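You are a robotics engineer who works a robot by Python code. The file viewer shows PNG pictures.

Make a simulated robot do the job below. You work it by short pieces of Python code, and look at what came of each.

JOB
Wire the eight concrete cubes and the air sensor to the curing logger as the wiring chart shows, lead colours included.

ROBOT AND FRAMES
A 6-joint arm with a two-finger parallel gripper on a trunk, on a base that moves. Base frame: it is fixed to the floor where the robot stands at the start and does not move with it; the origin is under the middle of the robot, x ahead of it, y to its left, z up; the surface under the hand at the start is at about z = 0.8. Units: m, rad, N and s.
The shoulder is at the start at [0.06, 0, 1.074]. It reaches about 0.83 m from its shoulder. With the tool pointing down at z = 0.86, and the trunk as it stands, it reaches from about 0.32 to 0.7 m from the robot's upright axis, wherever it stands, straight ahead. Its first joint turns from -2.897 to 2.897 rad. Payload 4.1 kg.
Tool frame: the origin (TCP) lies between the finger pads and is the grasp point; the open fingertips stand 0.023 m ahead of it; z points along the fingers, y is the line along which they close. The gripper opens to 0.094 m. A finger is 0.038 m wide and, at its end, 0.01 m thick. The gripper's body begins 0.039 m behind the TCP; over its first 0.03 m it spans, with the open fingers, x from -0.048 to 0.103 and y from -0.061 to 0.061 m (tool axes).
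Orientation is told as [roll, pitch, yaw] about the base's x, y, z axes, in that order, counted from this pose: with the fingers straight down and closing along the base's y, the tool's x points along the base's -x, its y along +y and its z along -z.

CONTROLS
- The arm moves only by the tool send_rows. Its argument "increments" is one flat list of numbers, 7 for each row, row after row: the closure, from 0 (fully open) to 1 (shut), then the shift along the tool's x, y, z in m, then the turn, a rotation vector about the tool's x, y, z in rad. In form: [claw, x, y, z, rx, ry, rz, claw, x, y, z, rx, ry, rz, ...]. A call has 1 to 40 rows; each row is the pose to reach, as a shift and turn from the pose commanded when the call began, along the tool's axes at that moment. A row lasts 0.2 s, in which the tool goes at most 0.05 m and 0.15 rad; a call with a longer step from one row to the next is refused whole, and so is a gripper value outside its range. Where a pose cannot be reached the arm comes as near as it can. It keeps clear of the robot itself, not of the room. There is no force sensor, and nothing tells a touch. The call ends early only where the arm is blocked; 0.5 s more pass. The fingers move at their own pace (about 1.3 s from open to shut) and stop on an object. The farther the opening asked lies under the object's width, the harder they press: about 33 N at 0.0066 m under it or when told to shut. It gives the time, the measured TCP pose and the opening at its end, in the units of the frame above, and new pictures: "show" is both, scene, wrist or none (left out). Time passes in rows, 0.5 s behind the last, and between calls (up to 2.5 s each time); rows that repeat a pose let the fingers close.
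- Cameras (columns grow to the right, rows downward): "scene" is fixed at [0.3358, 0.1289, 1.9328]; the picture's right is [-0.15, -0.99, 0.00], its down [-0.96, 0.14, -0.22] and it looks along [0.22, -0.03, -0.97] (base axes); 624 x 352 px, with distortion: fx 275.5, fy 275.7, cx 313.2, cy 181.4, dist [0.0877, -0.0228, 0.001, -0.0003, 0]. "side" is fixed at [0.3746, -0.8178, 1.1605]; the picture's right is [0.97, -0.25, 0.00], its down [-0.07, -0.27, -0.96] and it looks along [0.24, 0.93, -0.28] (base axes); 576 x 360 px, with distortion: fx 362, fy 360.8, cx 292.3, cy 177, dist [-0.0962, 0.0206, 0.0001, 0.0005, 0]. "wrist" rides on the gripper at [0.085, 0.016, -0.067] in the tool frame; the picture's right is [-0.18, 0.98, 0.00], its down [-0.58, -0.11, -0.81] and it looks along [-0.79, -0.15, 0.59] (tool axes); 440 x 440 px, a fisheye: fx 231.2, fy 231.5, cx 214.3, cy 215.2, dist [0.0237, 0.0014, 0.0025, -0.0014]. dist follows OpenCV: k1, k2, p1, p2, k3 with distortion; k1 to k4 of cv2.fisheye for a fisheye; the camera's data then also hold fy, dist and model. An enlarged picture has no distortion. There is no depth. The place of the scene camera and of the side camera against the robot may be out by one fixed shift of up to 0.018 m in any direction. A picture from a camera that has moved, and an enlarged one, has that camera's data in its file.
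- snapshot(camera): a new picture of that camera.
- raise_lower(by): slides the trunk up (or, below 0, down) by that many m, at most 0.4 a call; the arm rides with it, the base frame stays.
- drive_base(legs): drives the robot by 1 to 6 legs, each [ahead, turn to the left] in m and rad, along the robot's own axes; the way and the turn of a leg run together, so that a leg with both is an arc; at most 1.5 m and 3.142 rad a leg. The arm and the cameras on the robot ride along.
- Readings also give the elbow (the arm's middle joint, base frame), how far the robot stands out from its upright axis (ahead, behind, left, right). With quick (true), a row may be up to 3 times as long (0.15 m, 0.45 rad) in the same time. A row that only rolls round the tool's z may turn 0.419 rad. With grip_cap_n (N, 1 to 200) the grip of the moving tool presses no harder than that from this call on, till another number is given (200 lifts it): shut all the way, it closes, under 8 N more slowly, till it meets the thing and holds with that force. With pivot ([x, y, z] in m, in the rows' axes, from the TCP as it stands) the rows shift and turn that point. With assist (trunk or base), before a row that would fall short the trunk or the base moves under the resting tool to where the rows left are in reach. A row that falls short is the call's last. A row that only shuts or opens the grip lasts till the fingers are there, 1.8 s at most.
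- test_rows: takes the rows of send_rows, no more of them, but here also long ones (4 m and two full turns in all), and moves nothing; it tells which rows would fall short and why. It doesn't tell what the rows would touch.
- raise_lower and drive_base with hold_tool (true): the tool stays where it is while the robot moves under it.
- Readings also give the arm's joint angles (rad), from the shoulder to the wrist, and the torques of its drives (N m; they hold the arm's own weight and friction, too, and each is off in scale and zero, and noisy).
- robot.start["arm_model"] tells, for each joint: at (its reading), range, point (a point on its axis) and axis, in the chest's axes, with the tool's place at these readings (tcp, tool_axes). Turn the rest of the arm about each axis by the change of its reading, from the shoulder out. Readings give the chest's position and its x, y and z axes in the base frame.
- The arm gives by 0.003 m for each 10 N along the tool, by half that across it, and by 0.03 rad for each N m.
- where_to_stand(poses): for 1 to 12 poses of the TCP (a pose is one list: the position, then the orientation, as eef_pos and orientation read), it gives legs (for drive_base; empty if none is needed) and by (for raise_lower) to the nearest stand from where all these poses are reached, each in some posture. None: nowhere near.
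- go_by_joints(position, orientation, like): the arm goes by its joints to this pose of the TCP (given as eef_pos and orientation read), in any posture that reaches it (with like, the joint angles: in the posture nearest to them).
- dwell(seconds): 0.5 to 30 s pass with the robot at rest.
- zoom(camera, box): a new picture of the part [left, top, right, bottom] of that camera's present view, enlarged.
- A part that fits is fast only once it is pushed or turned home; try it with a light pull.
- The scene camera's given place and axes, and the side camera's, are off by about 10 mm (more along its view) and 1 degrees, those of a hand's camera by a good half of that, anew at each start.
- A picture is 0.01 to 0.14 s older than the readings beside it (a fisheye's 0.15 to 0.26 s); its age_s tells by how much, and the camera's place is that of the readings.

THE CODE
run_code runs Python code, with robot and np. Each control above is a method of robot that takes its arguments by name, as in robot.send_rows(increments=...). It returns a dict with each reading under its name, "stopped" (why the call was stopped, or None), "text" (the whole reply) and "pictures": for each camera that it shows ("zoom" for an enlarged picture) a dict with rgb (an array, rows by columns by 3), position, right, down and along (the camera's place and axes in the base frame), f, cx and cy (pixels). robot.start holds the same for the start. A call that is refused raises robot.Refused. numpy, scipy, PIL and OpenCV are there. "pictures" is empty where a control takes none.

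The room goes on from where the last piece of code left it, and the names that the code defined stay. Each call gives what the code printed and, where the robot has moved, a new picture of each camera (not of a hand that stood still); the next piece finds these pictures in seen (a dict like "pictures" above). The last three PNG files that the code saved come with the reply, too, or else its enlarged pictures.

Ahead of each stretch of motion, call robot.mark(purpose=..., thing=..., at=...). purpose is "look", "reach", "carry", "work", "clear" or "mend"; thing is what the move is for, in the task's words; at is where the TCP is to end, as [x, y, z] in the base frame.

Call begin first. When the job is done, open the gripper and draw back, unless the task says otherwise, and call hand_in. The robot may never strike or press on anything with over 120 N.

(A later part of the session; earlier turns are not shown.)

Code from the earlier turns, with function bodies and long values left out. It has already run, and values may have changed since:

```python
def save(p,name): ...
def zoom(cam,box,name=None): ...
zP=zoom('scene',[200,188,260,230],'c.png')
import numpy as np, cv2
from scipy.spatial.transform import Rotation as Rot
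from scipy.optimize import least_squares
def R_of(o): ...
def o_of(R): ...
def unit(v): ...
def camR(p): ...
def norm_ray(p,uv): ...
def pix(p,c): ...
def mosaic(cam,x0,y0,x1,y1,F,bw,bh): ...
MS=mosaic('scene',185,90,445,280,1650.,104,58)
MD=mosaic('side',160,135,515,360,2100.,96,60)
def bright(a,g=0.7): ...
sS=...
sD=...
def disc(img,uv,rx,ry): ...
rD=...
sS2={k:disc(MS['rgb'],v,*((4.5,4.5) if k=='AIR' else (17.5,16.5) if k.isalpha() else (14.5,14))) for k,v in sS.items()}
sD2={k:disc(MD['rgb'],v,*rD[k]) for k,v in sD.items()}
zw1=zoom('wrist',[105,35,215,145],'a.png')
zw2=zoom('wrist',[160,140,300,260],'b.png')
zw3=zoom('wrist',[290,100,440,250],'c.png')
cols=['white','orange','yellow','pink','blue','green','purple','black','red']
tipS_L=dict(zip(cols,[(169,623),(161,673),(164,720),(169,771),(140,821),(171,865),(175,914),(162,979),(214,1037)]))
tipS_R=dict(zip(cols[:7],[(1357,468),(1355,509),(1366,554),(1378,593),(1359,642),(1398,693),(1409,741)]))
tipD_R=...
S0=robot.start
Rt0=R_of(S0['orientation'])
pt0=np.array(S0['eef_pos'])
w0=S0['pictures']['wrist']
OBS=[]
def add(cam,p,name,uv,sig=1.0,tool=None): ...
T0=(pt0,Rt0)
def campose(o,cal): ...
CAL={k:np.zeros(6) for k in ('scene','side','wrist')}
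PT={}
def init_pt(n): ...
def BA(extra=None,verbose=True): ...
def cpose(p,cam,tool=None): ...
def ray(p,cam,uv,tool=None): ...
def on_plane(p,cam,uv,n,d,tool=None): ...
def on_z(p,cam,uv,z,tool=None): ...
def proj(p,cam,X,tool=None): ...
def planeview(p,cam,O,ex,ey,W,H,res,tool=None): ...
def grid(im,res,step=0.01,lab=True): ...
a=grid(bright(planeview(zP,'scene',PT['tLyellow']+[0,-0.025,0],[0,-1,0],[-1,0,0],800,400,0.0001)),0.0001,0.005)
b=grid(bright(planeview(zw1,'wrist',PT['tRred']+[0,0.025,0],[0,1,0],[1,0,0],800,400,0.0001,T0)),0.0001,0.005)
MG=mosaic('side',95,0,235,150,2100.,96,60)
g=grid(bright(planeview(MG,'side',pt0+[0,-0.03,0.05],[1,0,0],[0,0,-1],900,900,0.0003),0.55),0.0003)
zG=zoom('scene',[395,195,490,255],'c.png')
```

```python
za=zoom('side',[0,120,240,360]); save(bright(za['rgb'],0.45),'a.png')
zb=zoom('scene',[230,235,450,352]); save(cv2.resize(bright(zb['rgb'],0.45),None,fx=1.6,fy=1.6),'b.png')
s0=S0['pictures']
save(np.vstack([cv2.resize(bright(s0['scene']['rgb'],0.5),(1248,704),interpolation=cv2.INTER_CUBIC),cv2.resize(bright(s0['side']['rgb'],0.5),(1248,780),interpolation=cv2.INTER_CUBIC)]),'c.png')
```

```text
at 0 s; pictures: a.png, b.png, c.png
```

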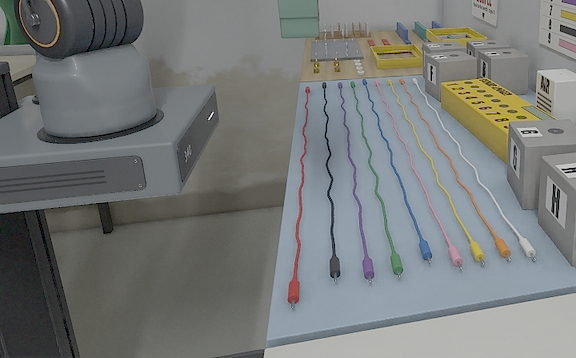

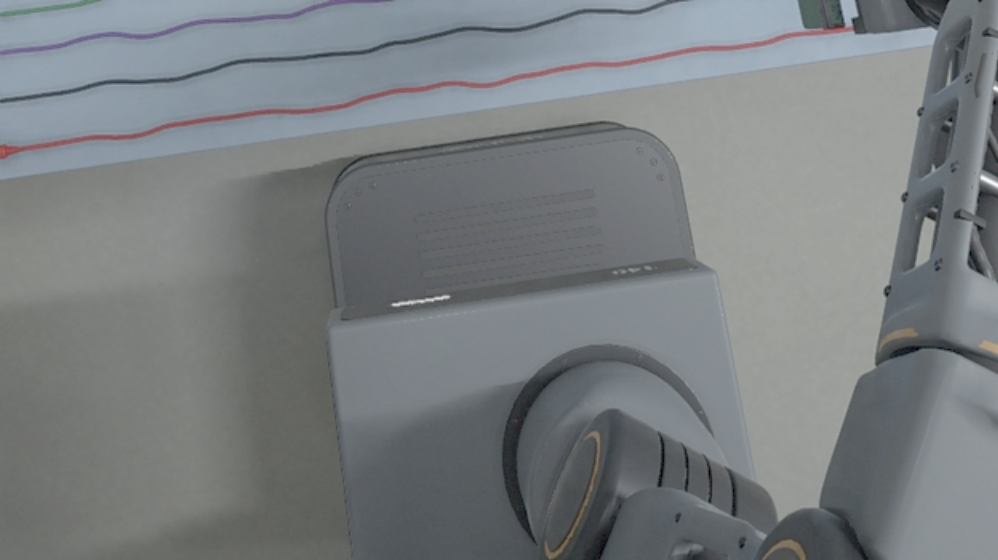

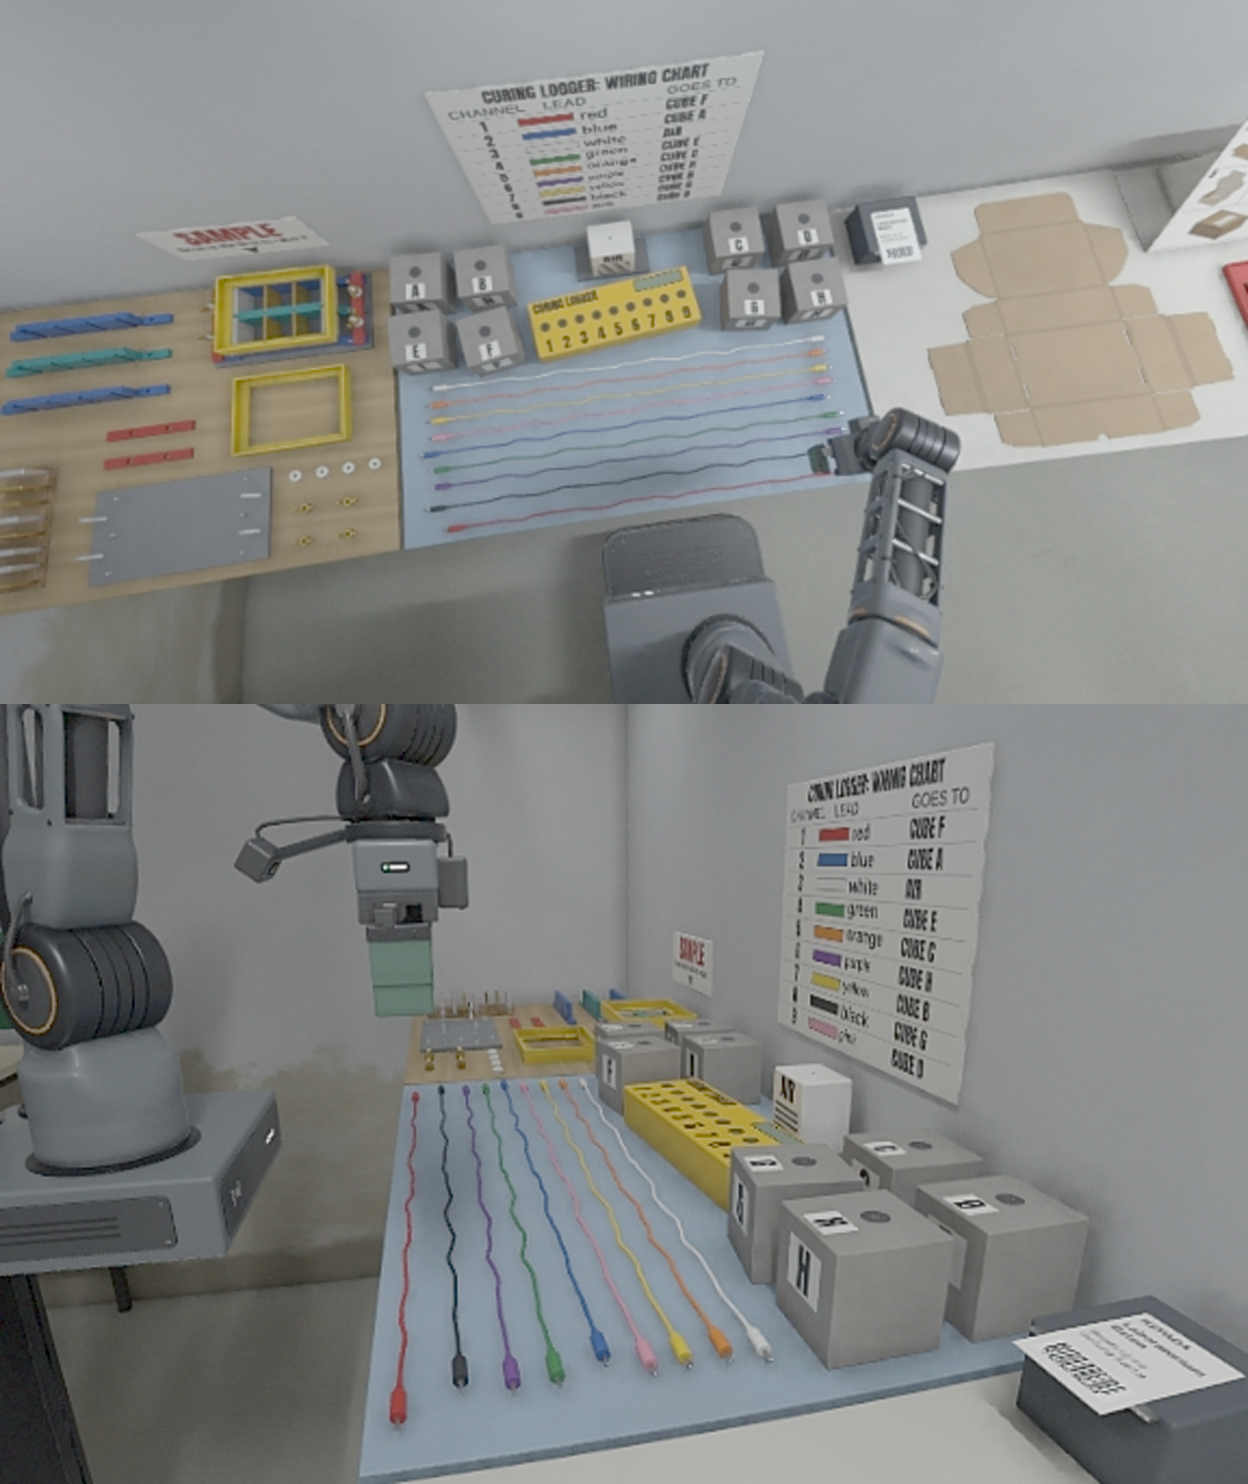

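```python
def tri(obs):
    A=np.zeros((3,3));b=np.zeros(3)
    for P,d in obs:
        d=np.ravel(d); M=np.eye(3)-np.outer(d,d); A+=M;b+=M@P
    X=np.linalg.solve(A,b)
    return X,[round(1000*np.linalg.norm(np.cross(X-P,np.ravel(d))),2) for P,d in obs]
print('plat FL top',tri([ray(za,'side',(215,87)),ray(zb,'scene',(330/1.6,318/1.6))]))
print('plat FR top',tri([ray(za,'side',(177,148)),ray(zb,'scene',(716/1.6,270/1.6))]))
X=tri([ray(za,'side',(177,148)),ray(zb,'scene',(716/1.6,270/1.6))])[0]
print('bottom',on_plane(za,'side',[(181,193),(0,215)],[0,1,0],X[1]))
print('column',on_plane(za,'side',[(44,210),(80,355)],[0,1,0],0.05),on_plane(za,'side',[(44,210),(80,355)],[0,1,0],-0.05))
for z in (0,0.15,0.3): print('base',z,on_z(zb,'scene',np.array([(327,215),(480,138),(680,165)])/1.6,z))
# gripper body width
print('body edge',(on_plane(w0,'wrist',[(30,285),(60,259),(385,227),(412,300)],Rt0[:,0],Rt0[:,0]@pt0+0.028,T0)-pt0)@Rt0)
print('body edge2',(on_plane(w0,'wrist',[(25,318),(410,312),(15,390),(425,380)],Rt0[:,0],Rt0[:,0]@pt0+0.028,T0)-pt0)@Rt0)
A_=np.radians(60)
def R_plug(d,u,a=A_):
    """tool axes for plug axis d and 'up at grasp' u"""
    x=np.cos(a)*np.array(d)+np.sin(a)*np.array(u); z=np.sin(a)*np.array(d)-np.cos(a)*np.array(u)
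    return np.c_[x,np.cross(z,x),z]
TIP0=np.array([0.0018,0,0.0491])
def pose_ins(S,yaw,h=0.0,tip=TIP0):
    R=R_plug([0,0,-1],[-np.cos(yaw),-np.sin(yaw),0]); return np.array(S)+[0,0,h]-R@tip,R
def pose_gr(T,d,tip=TIP0):
    R=R_plug(unit(d),[0,0,1]); return np.array(T)-R@tip,R
def pl(P): return list(P[0])+list(o_of(P[1]))
off=np.array([0.012,0,0])
poses=[pose_ins(PT['sA']+off,0.55,-0.012),pose_ins(PT['sD']+off,-0.55,-0.012),pose_ins(PT['sAIR']+off,0,-0.012),pose_ins(PT['s5']+off,0.11,-0.012),
 pose_gr(PT['tLred']+off,[0,1,0]),pose_gr(PT['tRred']+off,[0,-1,0]),pose_gr(PT['tLwhite']+off,[0,1,0]),pose_gr(PT['tRwhite']+off,[0,-1,0])]
for P in poses: print(np.round(pl(P),3))
print(robot.where_to_stand(poses=[pl(P) for P in poses])['text'])
for P in poses[:4]: print(robot.where_to_stand(poses=[pl(P)])['text'])
```

```text
plat FL top (array([0.1644, 0.194 , 0.9014]), [np.float64(2.68), np.float64(2.68)])
plat FR top (array([ 0.1632, -0.1043,  0.8982]), [np.float64(3.16), np.float64(3.16)])
bottom [[ 0.1623 -0.1043  0.8293]
 [-0.0564 -0.1043  0.8255]]
column [[-0.0893  0.05    0.7507]
 [-0.0893  0.05    0.4593]] [[-0.0354 -0.05    0.7994]
 [-0.0354 -0.05    0.5418]]
base 0 [[ 0.1592  0.237   0.    ]
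 [ 0.235   0.0005  0.    ]
 [ 0.1574 -0.2833  0.    ]]
base 0.15 [[ 0.1729  0.2287  0.15  ]
 [ 0.2429  0.0104  0.15  ]
 [ 0.1712 -0.2514  0.15  ]]
base 0.3 [[ 0.1866  0.2204  0.3   ]
 [ 0.2507  0.0204  0.3   ]
 [ 0.185  -0.2195  0.3   ]]
body edge [[ 0.028  -0.0699 -0.0445]
 [ 0.028  -0.0557 -0.0329]
 [ 0.028   0.0573 -0.0317]
 [ 0.028   0.0578 -0.0551]]
body edge2 [[ 0.028  -0.0671 -0.0579]
 [ 0.028   0.0561 -0.0581]
 [ 0.028  -0.0654 -0.0855]
 [ 0.028   0.0568 -0.0768]]
[ 0.819  0.48   0.93   0.    -0.524  0.55 ]
[ 0.826 -0.29   0.93  -0.    -0.524 -0.55 ]
[ 0.832  0.096  0.941  0.    -0.524  0.   ]
[ 0.696  0.106  0.89  -0.    -0.524  0.11 ]
[ 0.335  0.455  0.827  0.     1.047 -1.571]
[ 0.336 -0.309  0.827  0.     1.047  1.571]
[ 0.619  0.469  0.827  0.     1.047 -1.571]
[ 0.614 -0.294  0.827  0.     1.047  1.571]
legs: [[0.0, 0.244], [0.3092, 0.0], [0.0, -0.244]]
by: -0.3
legs: [[0.0, 0.785], [0.3182, 0.0], [0.0, -0.785]]
by: 0.0
legs: [[0.0, -0.321], [0.2372, 0.0], [0.0, 0.321]]
by: 0.0
legs: [[0.225, 0.0]]
by: 0.0
legs: [[0.075, 0.0]]
by: 0.0
at 0 s; pictures: scene, wrist, side
```

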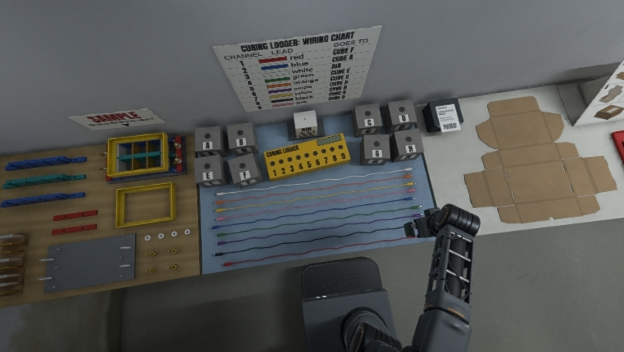

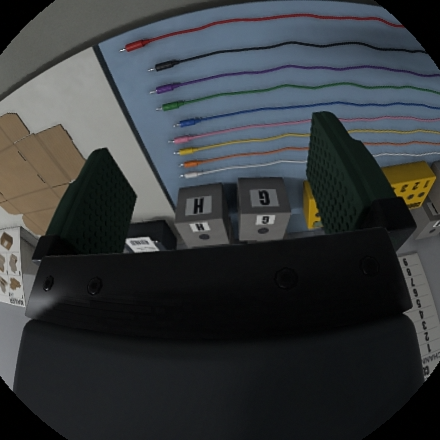

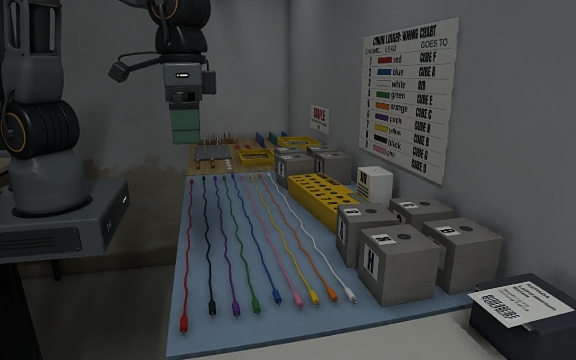

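```python
def box_edges(lo,hi):
    c=np.array([[x,y,z] for x in (lo[0],hi[0]) for y in (lo[1],hi[1]) for z in (lo[2],hi[2])])
    return [(c[i],c[j]) for i in range(8) for j in range(i+1,8) if bin(i^j).count('1')==1]
def finger_edges(op):
    return box_edges([-.019,op/2,.002],[.019,op/2+.01,.023])+box_edges([-.019,-op/2-.01,.002],[.019,-op/2,.023])
def overlay(p,cam,edges,tool=None,sc=2,g=0.55,col=(255,0,0),im=None):
    if im is None: im=cv2.resize(bright(p['rgb'],g),None,fx=sc,fy=sc,interpolation=cv2.INTER_CUBIC)
    for a,b in edges:
        uv=(proj(p,cam,np.linspace(a,b,8),tool)+0.5)*sc-0.5
        cv2.polylines(im,[np.round(uv*16).astype(np.int32)],False,col,1,cv2.LINE_AA,4)
    return im
def tw(edges,T): return [(T[0]+T[1]@a,T[0]+T[1]@b) for a,b in edges]
E=tw(finger_edges(0.094),T0)
f1=zoom('side',[150,95,246,155]); f2=zoom('scene',[385,200,455,250])
f3=zoom('wrist',[35,135,155,255]); f4=zoom('wrist',[290,100,410,220])
save(overlay(f1,'side',E),'a.png'); save(overlay(f2,'scene',E),'b.png')
save(np.hstack([overlay(f3,'wrist',E,T0,sc=1.7),overlay(f4,'wrist',E,T0,sc=1.7)]),'c.png')
tops={'A':[(61,229),(207,217),(215,362),(61,374)],'B':[(248,212),(391,193),(412,336),(262,356)],'E':[(52,408),(203,386),(221,534),(65,555)],'F':[(250,413),(394,376),(437,524),(284,561)],
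'C':[(1002,98),(1144,83),(1168,214),(1020,230)],'D':[(1198,78),(1339,60),(1369,190),(1224,210)],'G':[(1057,267),(1206,265),(1215,407),(1062,408)],'H':[(1237,250),(1382,232),(1414,371),(1264,391)]}
for k,v in tops.items(): print(k,on_z(MS,'scene',v,0.899)[:,:2].round(3).tolist())
print('logger',on_z(MS,'scene',[(463,369),(934,255),(979,408),(501,530)],0.8586)[:,:2].round(3).tolist())
print('air',on_z(MS,'scene',[(640,137),(768,122),(781,212),(650,228)],0.9093)[:,:2].round(3).tolist())
```

```text
A [[0.868, 0.539], [0.863, 0.439], [0.758, 0.44], [0.763, 0.543]]
B [[0.863, 0.411], [0.863, 0.313], [0.758, 0.308], [0.758, 0.409]]
E [[0.74, 0.55], [0.742, 0.449], [0.639, 0.444], [0.639, 0.545]]
F [[0.719, 0.42], [0.731, 0.323], [0.626, 0.304], [0.615, 0.404]]
C [[0.876, -0.114], [0.873, -0.214], [0.774, -0.211], [0.777, -0.109]]
D [[0.872, -0.252], [0.872, -0.352], [0.773, -0.351], [0.772, -0.249]]
G [[0.747, -0.129], [0.734, -0.229], [0.634, -0.215], [0.648, -0.114]]
H [[0.742, -0.252], [0.741, -0.353], [0.641, -0.351], [0.641, -0.25]]
logger [[0.745, 0.282], [0.784, -0.055], [0.668, -0.067], [0.627, 0.268]]
air [[0.876, 0.139], [0.875, 0.051], [0.808, 0.051], [0.808, 0.14]]
at 0 s; pictures: a.png, b.png, c.png
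```

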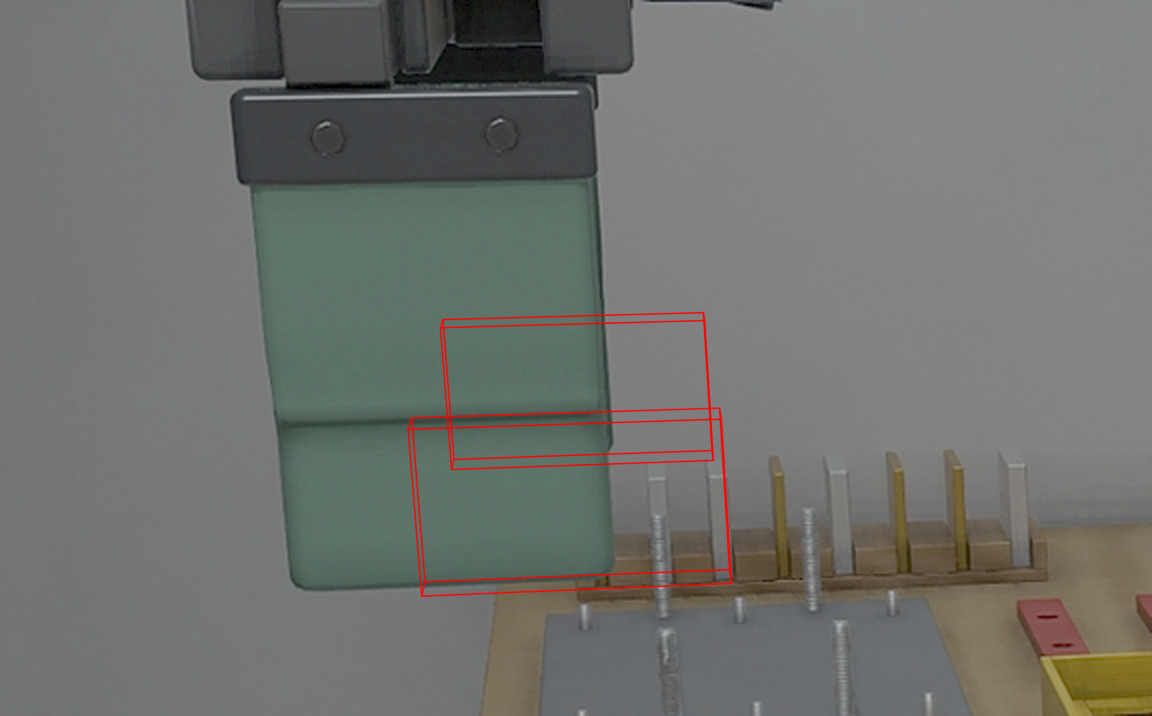

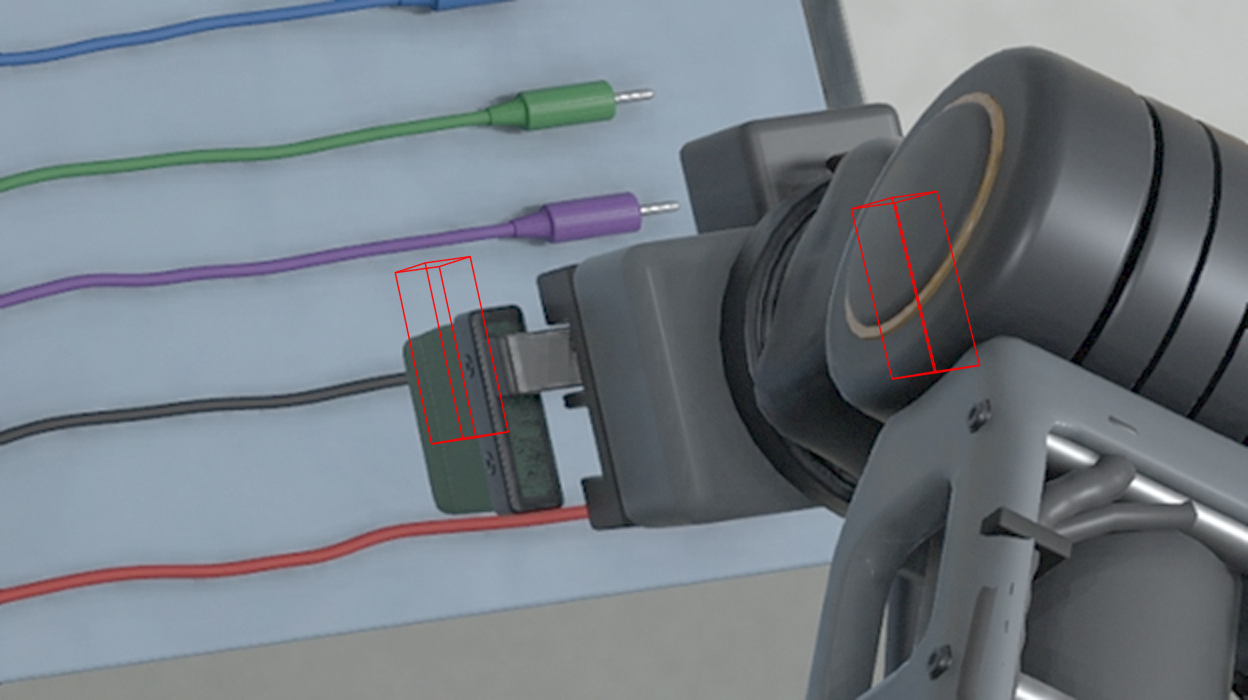

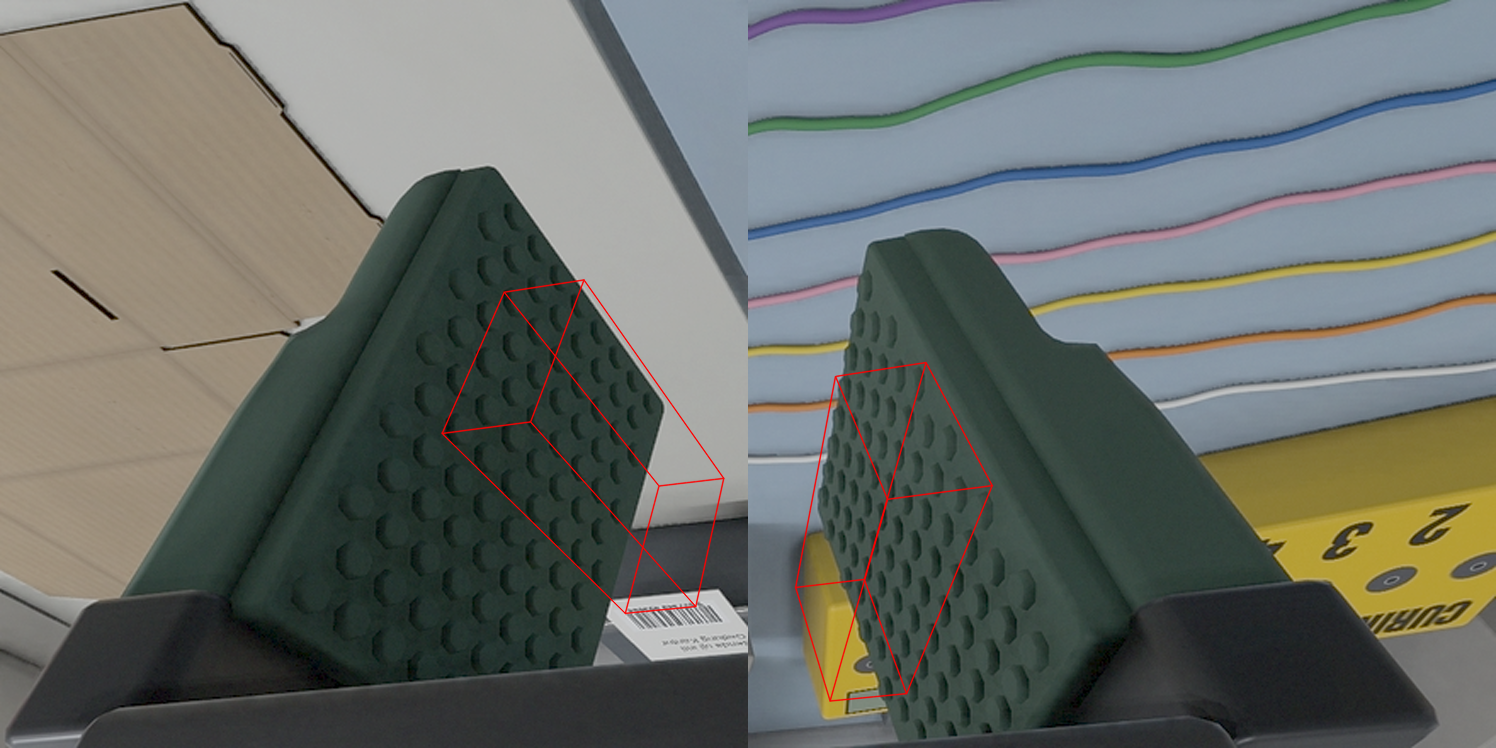

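```python
def up(u,v,sc): return ((u+0.5)/sc-0.5,(v+0.5)/sc-0.5)
FIX={}
def addfix(cam,p,name,uv,Xtool,T,sig=1.5,sx=0.0006):
    add(cam,p,name,uv,sig,T if cam=='wrist' else None); FIX[name]=(T[0]+T[1]@np.array(Xtool),sx); PT[name]=FIX[name][0].copy()
addfix('wrist',f3,'g0a',up(495,164,1.7),[.019,-.047,.023],T0)
addfix('wrist',f3,'g0b',up(666,405,1.7),[-.019,-.047,.023],T0)
addfix('wrist',f4,'g0c',up(868-748,240,1.7),[.019,.047,.023],T0)
addfix('wrist',f4,'g0d',up(817-748,512,1.7),[-.019,.047,.023],T0,3)
addfix('side',f1,'g0e',up(293,591,2),[.0195,-.056,.023],T0)
addfix('side',f1,'g0f',up(614,577,2),[-.0195,-.056,.023],T0)
addfix('scene',f2,'g0g',up(402,341,2),[-.0195,.056,.022],T0)
addfix('scene',f2,'g0h',up(440,517,2),[.0195,.056,.022],T0)
import inspect
def BA(extra=None,verbose=True):
    names=sorted({o['name'] for o in OBS})
    x0=np.r_[CAL['scene'],CAL['side'],CAL['wrist'],np.concatenate([PT[n] if n in PT else init_pt(n) for n in names])]
    idx={n:i for i,n in enumerate(names)}
    cam=np.array([['scene','side','wrist'].index(o['cam']) for o in OBS]); pi=np.array([idx[o['name']] for o in OBS])
    Ps=np.array([o['P'] for o in OBS]);Rs=np.array([o['R'] for o in OBS]);rs=np.array([o['r'] for o in OBS]);ss=np.array([o['s'] for o in OBS])
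    Rts=np.array([o['tool'][1] if o['tool'] is not None else np.eye(3) for o in OBS])
    def obsres(x):
        C=x[:18].reshape(3,6); X=x[18:].reshape(-1,3); dR=Rot.from_rotvec(C[:,3:]).as_matrix()
        P=Ps+np.einsum('nij,nj->ni',Rts,C[cam,:3]); R=Rs@dR[cam]
        c=np.einsum('nji,nj->ni',R,X[pi]-P); c/=np.linalg.norm(c,axis=1)[:,None]
        return (c-rs)/ss[:,None]
    def f(x):
        C=x[:18].reshape(3,6); X=x[18:].reshape(-1,3); g=lambda n:X[idx[n]]
        r=[obsres(x).ravel(),C[0,:3]/0.016,C[1,:3]/0.016,(C[0,:3]-C[1,:3])/0.016,C[0,3:]/0.015,C[1,3:]/0.015,C[2,:3]/0.008,C[2,3:]/0.01]
        z=np.array([g('s'+k)[2] for k in 'ABCDEFGH']); r.append((z-z.mean())/0.0002)
        L=np.array([g('s%d'%i) for i in range(1,10)]); r.append((L[:,2]-L[:,2].mean())/0.0001)
        r.append((L[2:]-2*L[1:-1]+L[:-2]).ravel()/0.0001)
        z=np.array([g(n)[2] for n in names if n[:2] in('tL','tR')]); r.append((z-z.mean())/0.0005)
        for n,(Xf,sx) in FIX.items(): r.append((g(n)-Xf)/sx)
        if extra: r.append(extra(g,C))
        return np.concatenate(r)
    s=least_squares(f,x0,x_scale=0.001,loss='soft_l1',f_scale=2.)
    for i,k in enumerate(['scene','side','wrist']): CAL[k]=s.x[6*i:6*i+6].copy()
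    for n in names: PT[n]=s.x[18+3*idx[n]:21+3*idx[n]].copy()
    e=np.linalg.norm(obsres(s.x),axis=1)
    if verbose:
        print('cost',s.cost,'rms',np.sqrt((e**2).mean()))
        for o,ee in zip(OBS,e):
            if ee>2.5: print('  out',o['cam'],o['name'],round(ee,1))
        for k in CAL: print(k,(CAL[k][:3]*1000).round(1),np.degrees(CAL[k][3:]).round(2))
    return s
s=BA()
for n in PT: print(n,PT[n],((PT[n]-FIX[n][0])*1000).round(1) if n in FIX else '')
print(np.linalg.norm(PT['s9']-PT['s1'])/8)
save(overlay(f1,'side',E),'a.png'); save(overlay(f2,'scene',E),'b.png')
save(np.hstack([overlay(f3,'wrist',E,T0,sc=1.7),overlay(f4,'wrist',E,T0,sc=1.7)]),'c.png')
```

```text
cost 9.828415583042275 rms 0.31077518246797764
scene [16.6 -6.8  4. ] [ 0.36 -0.44 -0.47]
side [15.1  8.   8.7] [ 0.41 -0.31 -0.09]
wrist [-16.7  -0.5   3. ] [ 0.15 -0.65  0.07]
mat_fl [0.3156 0.5651 0.7991] 
mat_fr [ 0.3156 -0.3812  0.7982] 
s1 [0.7038 0.2473 0.8594] 
s2 [0.7077 0.2115 0.8594] 
s3 [0.7117 0.1757 0.8594] 
s4 [0.7157 0.1399 0.8594] 
s5 [0.7196 0.1041 0.8594] 
s6 [0.7236 0.0684 0.8594] 
s7 [0.7276 0.0326 0.8593] 
s8 [ 0.7316 -0.0032  0.8593] 
s9 [ 0.7356 -0.0389  0.8594] 
sA [0.8399 0.4852 0.8994] 
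sAIR [0.8553 0.0917 0.9098] 
sB [0.8369 0.3571 0.8994] 
sC [ 0.8488 -0.165   0.8994] 
sD [ 0.8456 -0.3036  0.8994] 
sE [0.7157 0.4936 0.8994] 
sF [0.6988 0.3594 0.8994] 
sG [ 0.7141 -0.1761  0.8994] 
sH [ 0.7155 -0.3035  0.8994] 
tLblack [0.3804 0.5245 0.8052] 
tLblue [0.4866 0.5336 0.8052] 
tLgreen [0.4542 0.5143 0.8052] 
tLorange [0.5863 0.5139 0.8052] 
tLpink [0.5177 0.5122 0.8052] 
tLpurple [0.4215 0.5135 0.8052] 
tLred [0.3387 0.4924 0.8052] 
tLwhite [0.6208 0.5064 0.8052] 
tLyellow [0.5532 0.5136 0.8052] 
tRblack [ 0.3838 -0.32    0.8052] 
tRblue [ 0.4925 -0.3123  0.8051] 
tRgreen [ 0.454  -0.3309  0.8051] 
tRorange [ 0.5862 -0.3309  0.8052] 
tRpink [ 0.5251 -0.3326  0.8052] 
tRpurple [ 0.4209 -0.3311  0.8051] 
tRred [ 0.3391 -0.3522  0.8051] 
tRwhite [ 0.6155 -0.3382  0.8052] 
tRyellow [ 0.5532 -0.3308  0.8053] 
g0a [ 0.346  -0.2602  1.0729] [ 0.1 -0.1  0.2]
g0b [ 0.3835 -0.2605  1.0725] [-0.4 -0.4 -0.1]
g0c [ 0.346  -0.1659  1.0728] [-0.   0.1  0. ]
g0d [ 0.384  -0.166   1.0727] [-0.   0.1  0. ]
g0e [ 0.3457 -0.2691  1.0727] [ 0.3  0.  -0. ]
g0f [ 0.3845 -0.2691  1.0727] [0.1 0.  0. ]
g0g [ 0.3844 -0.157   1.0736] [-0.2  0.2 -0.1]
g0h [ 0.3456 -0.157   1.0737] [ 0.1  0.1 -0. ]
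0.036001388918185814
at 0 s; pictures: a.png, b.png, c.png
```

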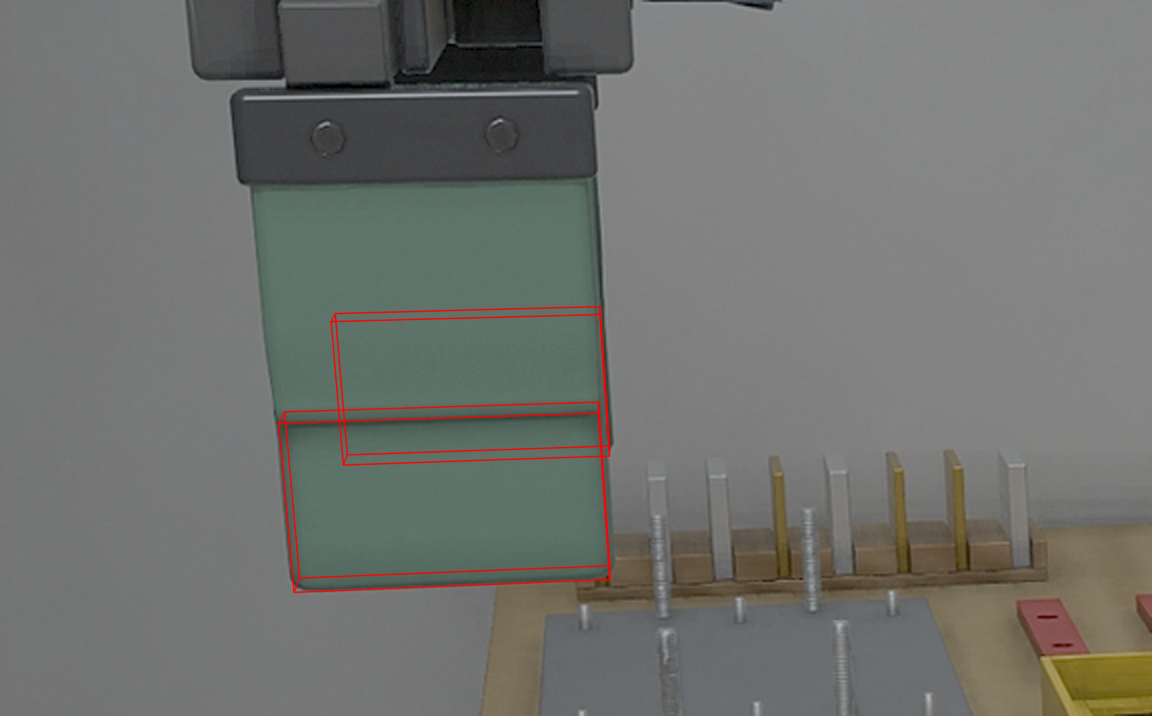

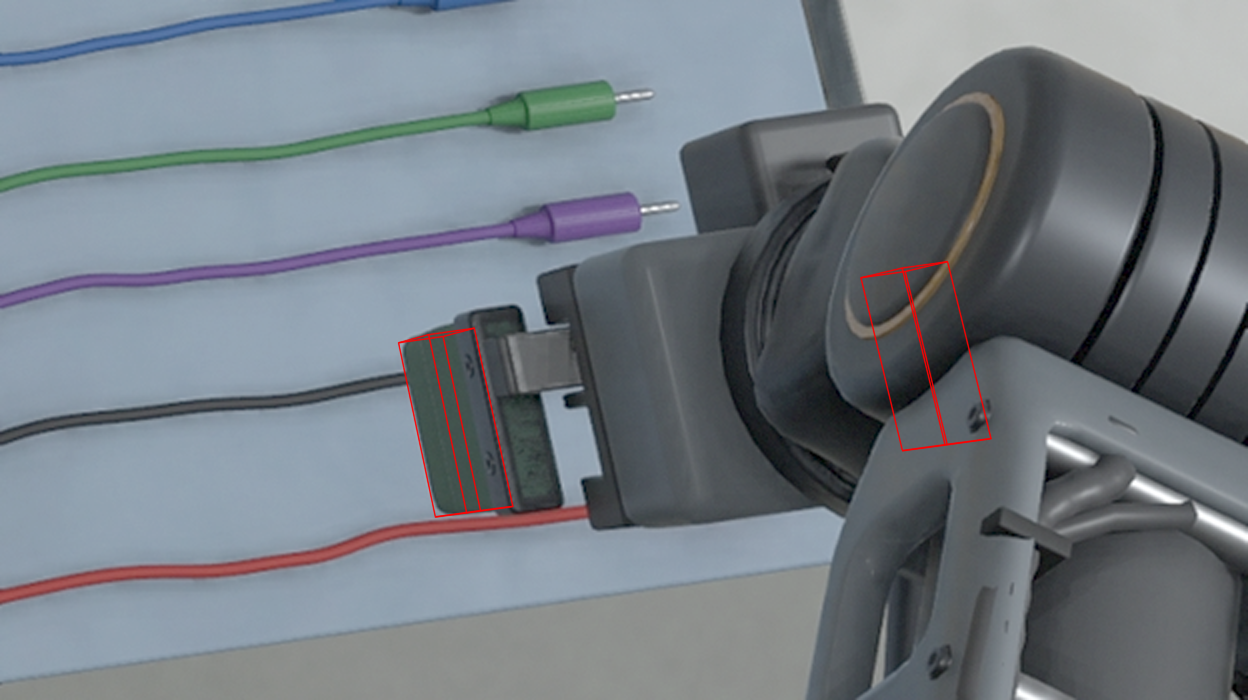

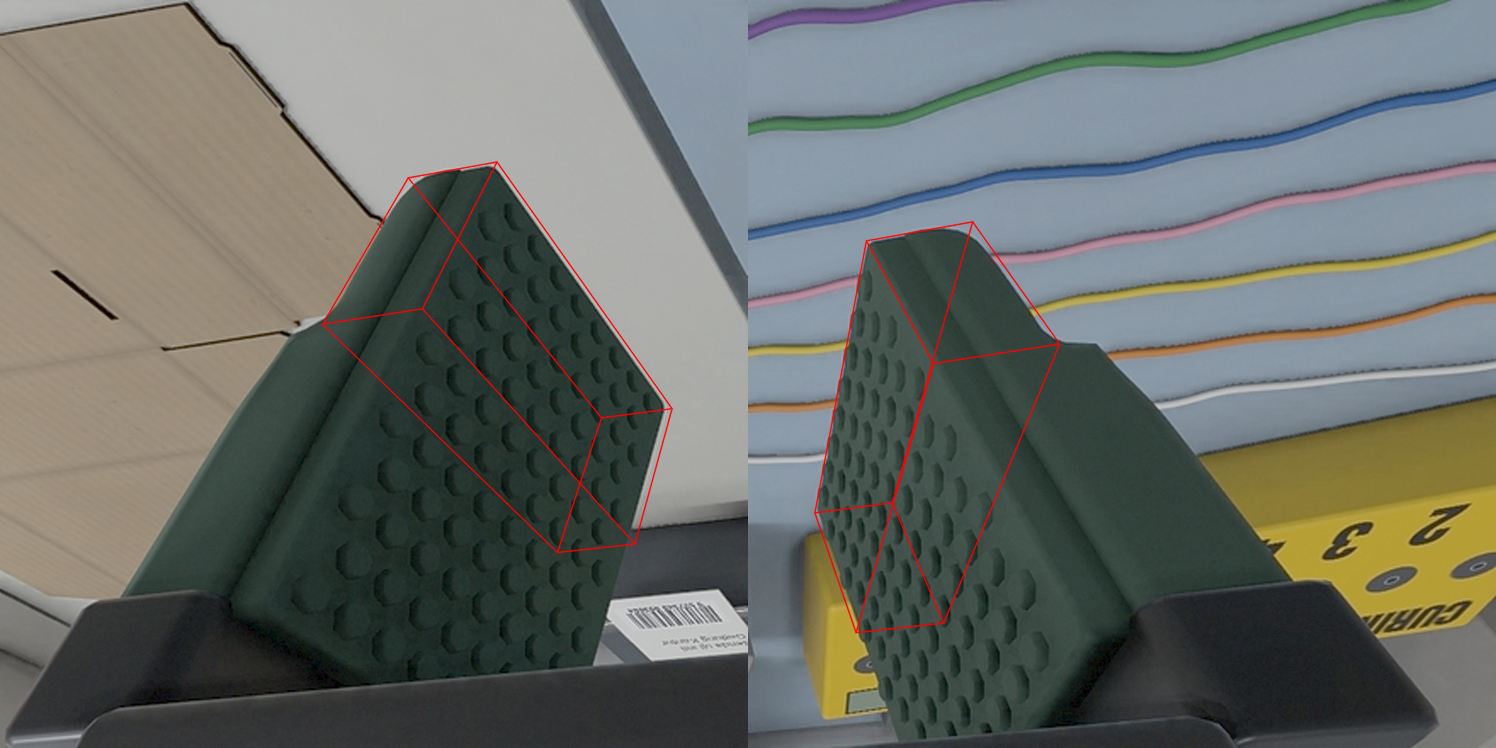

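```python
def hand_boxes(op):
    h=op/2
    B=[([-.019,h,.002],[.019,h+.010,.023]),([-.019,-h-.010,.002],[.019,-h,.023]),
       ([-.0195,h,-.027],[.0195,h+.0145,.002]),([-.0195,-h-.0145,-.027],[.0195,-h,.002]),
       ([-.021,h,-.038],[.021,h+.018,-.027]),([-.021,-h-.018,-.038],[.021,-h,-.027]),
       ([-.027,-.047,-.094],[.027,.047,-.039]),([-.048,-.021,-.083],[-.028,.021,-.047]),([.075,.002,-.097],[.103,.030,-.067]),([-.036,-.036,-.145],[.036,.036,-.094])]
    return B
Eh=tw(sum([box_edges(*b) for b in hand_boxes(0.094)],[]),T0)
save(overlay(MG,'side',Eh,sc=1),'a.png'); save(overlay(zG,'scene',Eh,sc=2),'b.png'); save(overlay(w0,'wrist',Eh[:12*7],T0,sc=2),'c.png')
print('body edge',(on_plane(w0,'wrist',[(30,285),(60,259),(385,227),(412,300),(25,318),(410,312),(15,390),(425,380)],Rt0[:,0],Rt0[:,0]@pt0+0.027,T0)-pt0)@Rt0)
CUBE={k:on_z(MS,'scene',v,0.8994)[:,:2] for k,v in tops.items()}
CUBE['logger']=on_z(MS,'scene',[(463,369),(934,255),(979,408),(501,530)],0.8594)[:,:2]
CUBE['air']=on_z(MS,'scene',[(640,137),(768,122),(781,212),(650,228)],0.9098)[:,:2]
for k,v in CUBE.items(): print(k,v.round(3).tolist())
print('wall',on_z(MS,'scene',[(450,212),(900,158)],0.7994))
```

```text
body edge [[ 0.027  -0.0469 -0.0488]
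 [ 0.027  -0.0365 -0.0403]
 [ 0.027   0.0458 -0.0394]
 [ 0.027   0.0462 -0.0564]
 [ 0.027  -0.0448 -0.0586]
 [ 0.027   0.045  -0.0586]
 [ 0.027  -0.0434 -0.0787]
 [ 0.027   0.0455 -0.0721]]
A [[0.881, 0.532], [0.876, 0.433], [0.771, 0.434], [0.777, 0.536]]
B [[0.876, 0.405], [0.876, 0.308], [0.771, 0.303], [0.771, 0.403]]
E [[0.754, 0.543], [0.755, 0.443], [0.653, 0.438], [0.653, 0.539]]
F [[0.732, 0.414], [0.745, 0.317], [0.64, 0.298], [0.629, 0.398]]
C [[0.888, -0.116], [0.885, -0.216], [0.787, -0.213], [0.789, -0.112]]
D [[0.883, -0.253], [0.883, -0.353], [0.785, -0.351], [0.784, -0.251]]
G [[0.759, -0.132], [0.747, -0.231], [0.648, -0.217], [0.661, -0.117]]
H [[0.754, -0.254], [0.754, -0.353], [0.654, -0.352], [0.654, -0.251]]
logger [[0.758, 0.277], [0.796, -0.058], [0.681, -0.07], [0.641, 0.263]]
air [[0.888, 0.134], [0.887, 0.047], [0.82, 0.047], [0.821, 0.136]]
wall [[ 0.9049  0.2833  0.7994]
 [ 0.9011 -0.0553  0.7994]]
at 0 s; pictures: a.png, b.png, c.png
```

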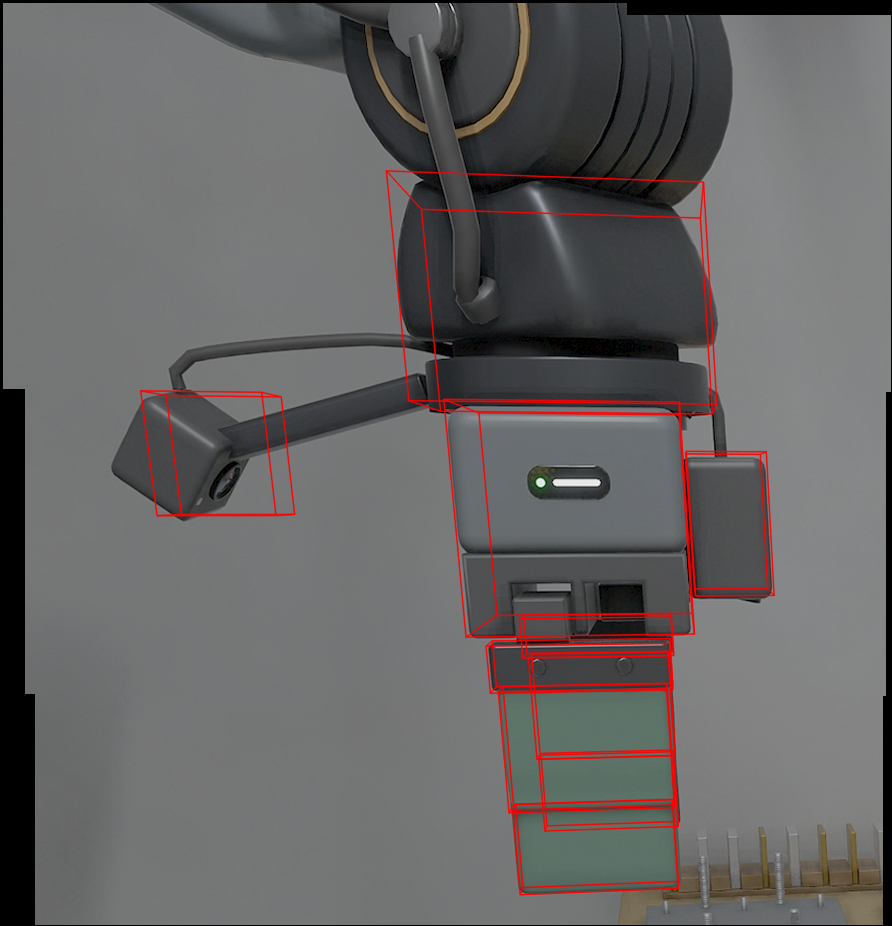

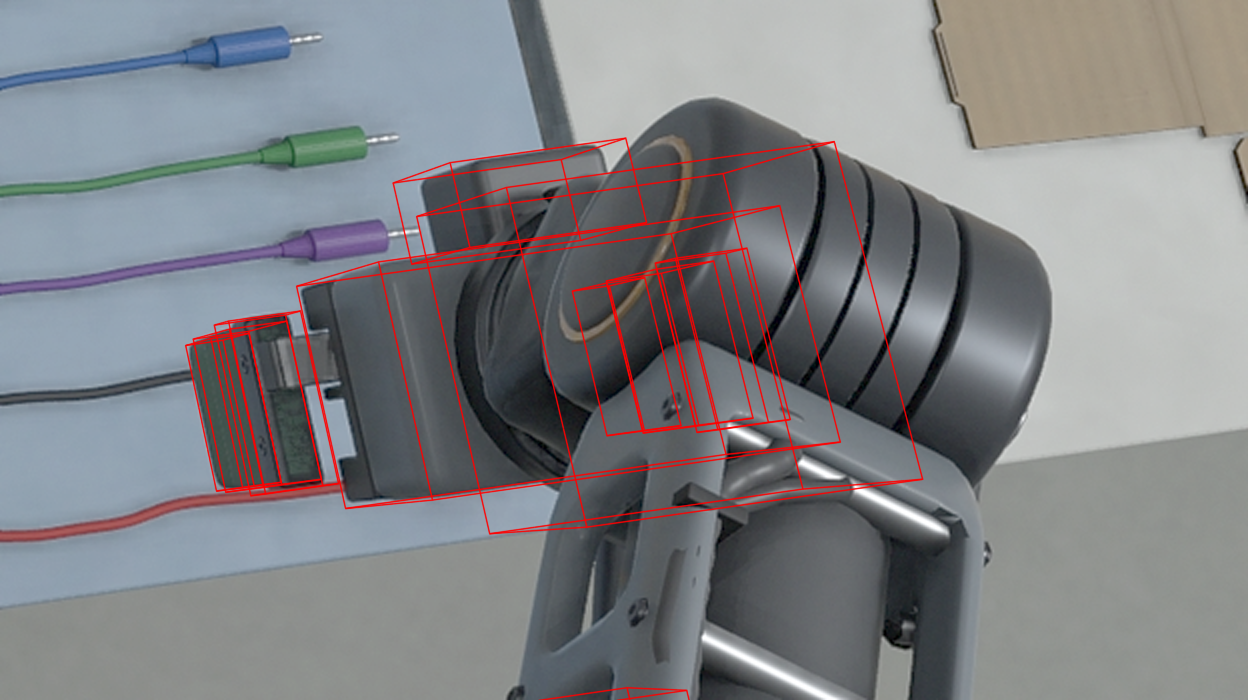

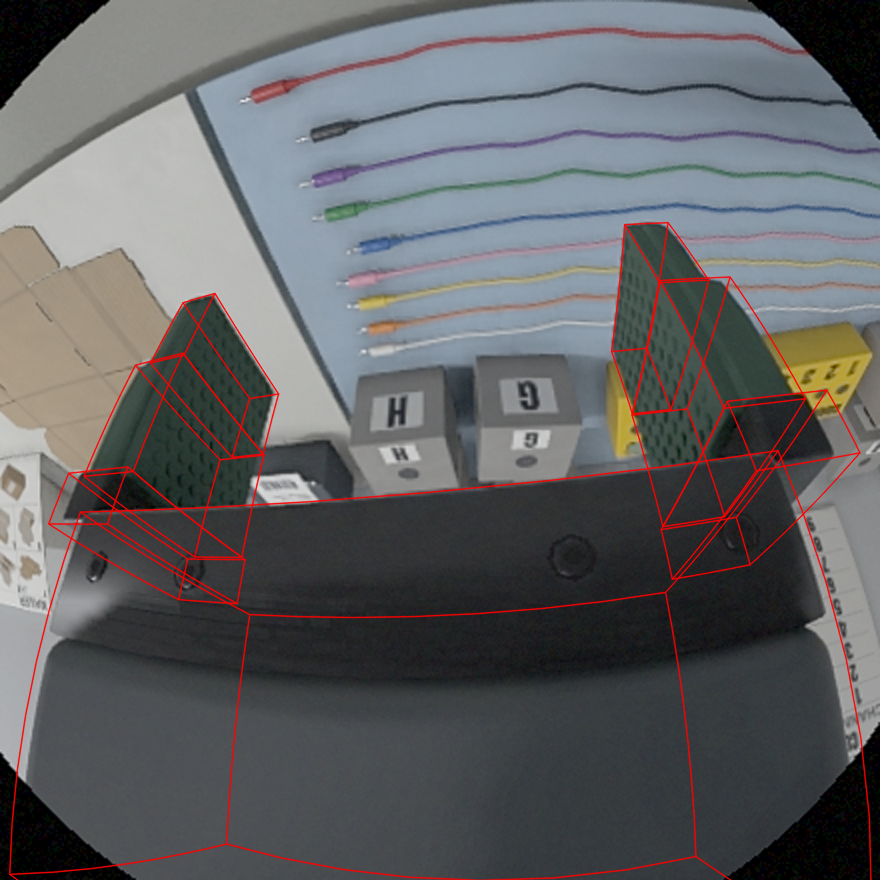

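```python
u1=zoom('wrist',[0,0,200,200]);u2=zoom('wrist',[100,0,300,100])
save(np.hstack([bright(u1['rgb'],0.5),bright(u2['rgb'],0.5)]),'a.png')
print(on_z(w0,'wrist',[(95,46),(150,20),(200,5)],0.0,T0))
u3=zoom('scene',[120,245,460,352]); save(cv2.resize(bright(u3['rgb'],0.5),None,fx=2,fy=2),'b.png')
u4=zoom('side',[0,200,200,360]); save(cv2.resize(bright(u4['rgb'],0.4),None,fx=2,fy=2),'c.png')
```

```text
[[ 0.3644 -0.8133  0.    ]
 [ 0.3418 -0.508   0.    ]
 [ 0.3336 -0.2759  0.    ]]
at 0 s; pictures: a.png, b.png, c.png
```

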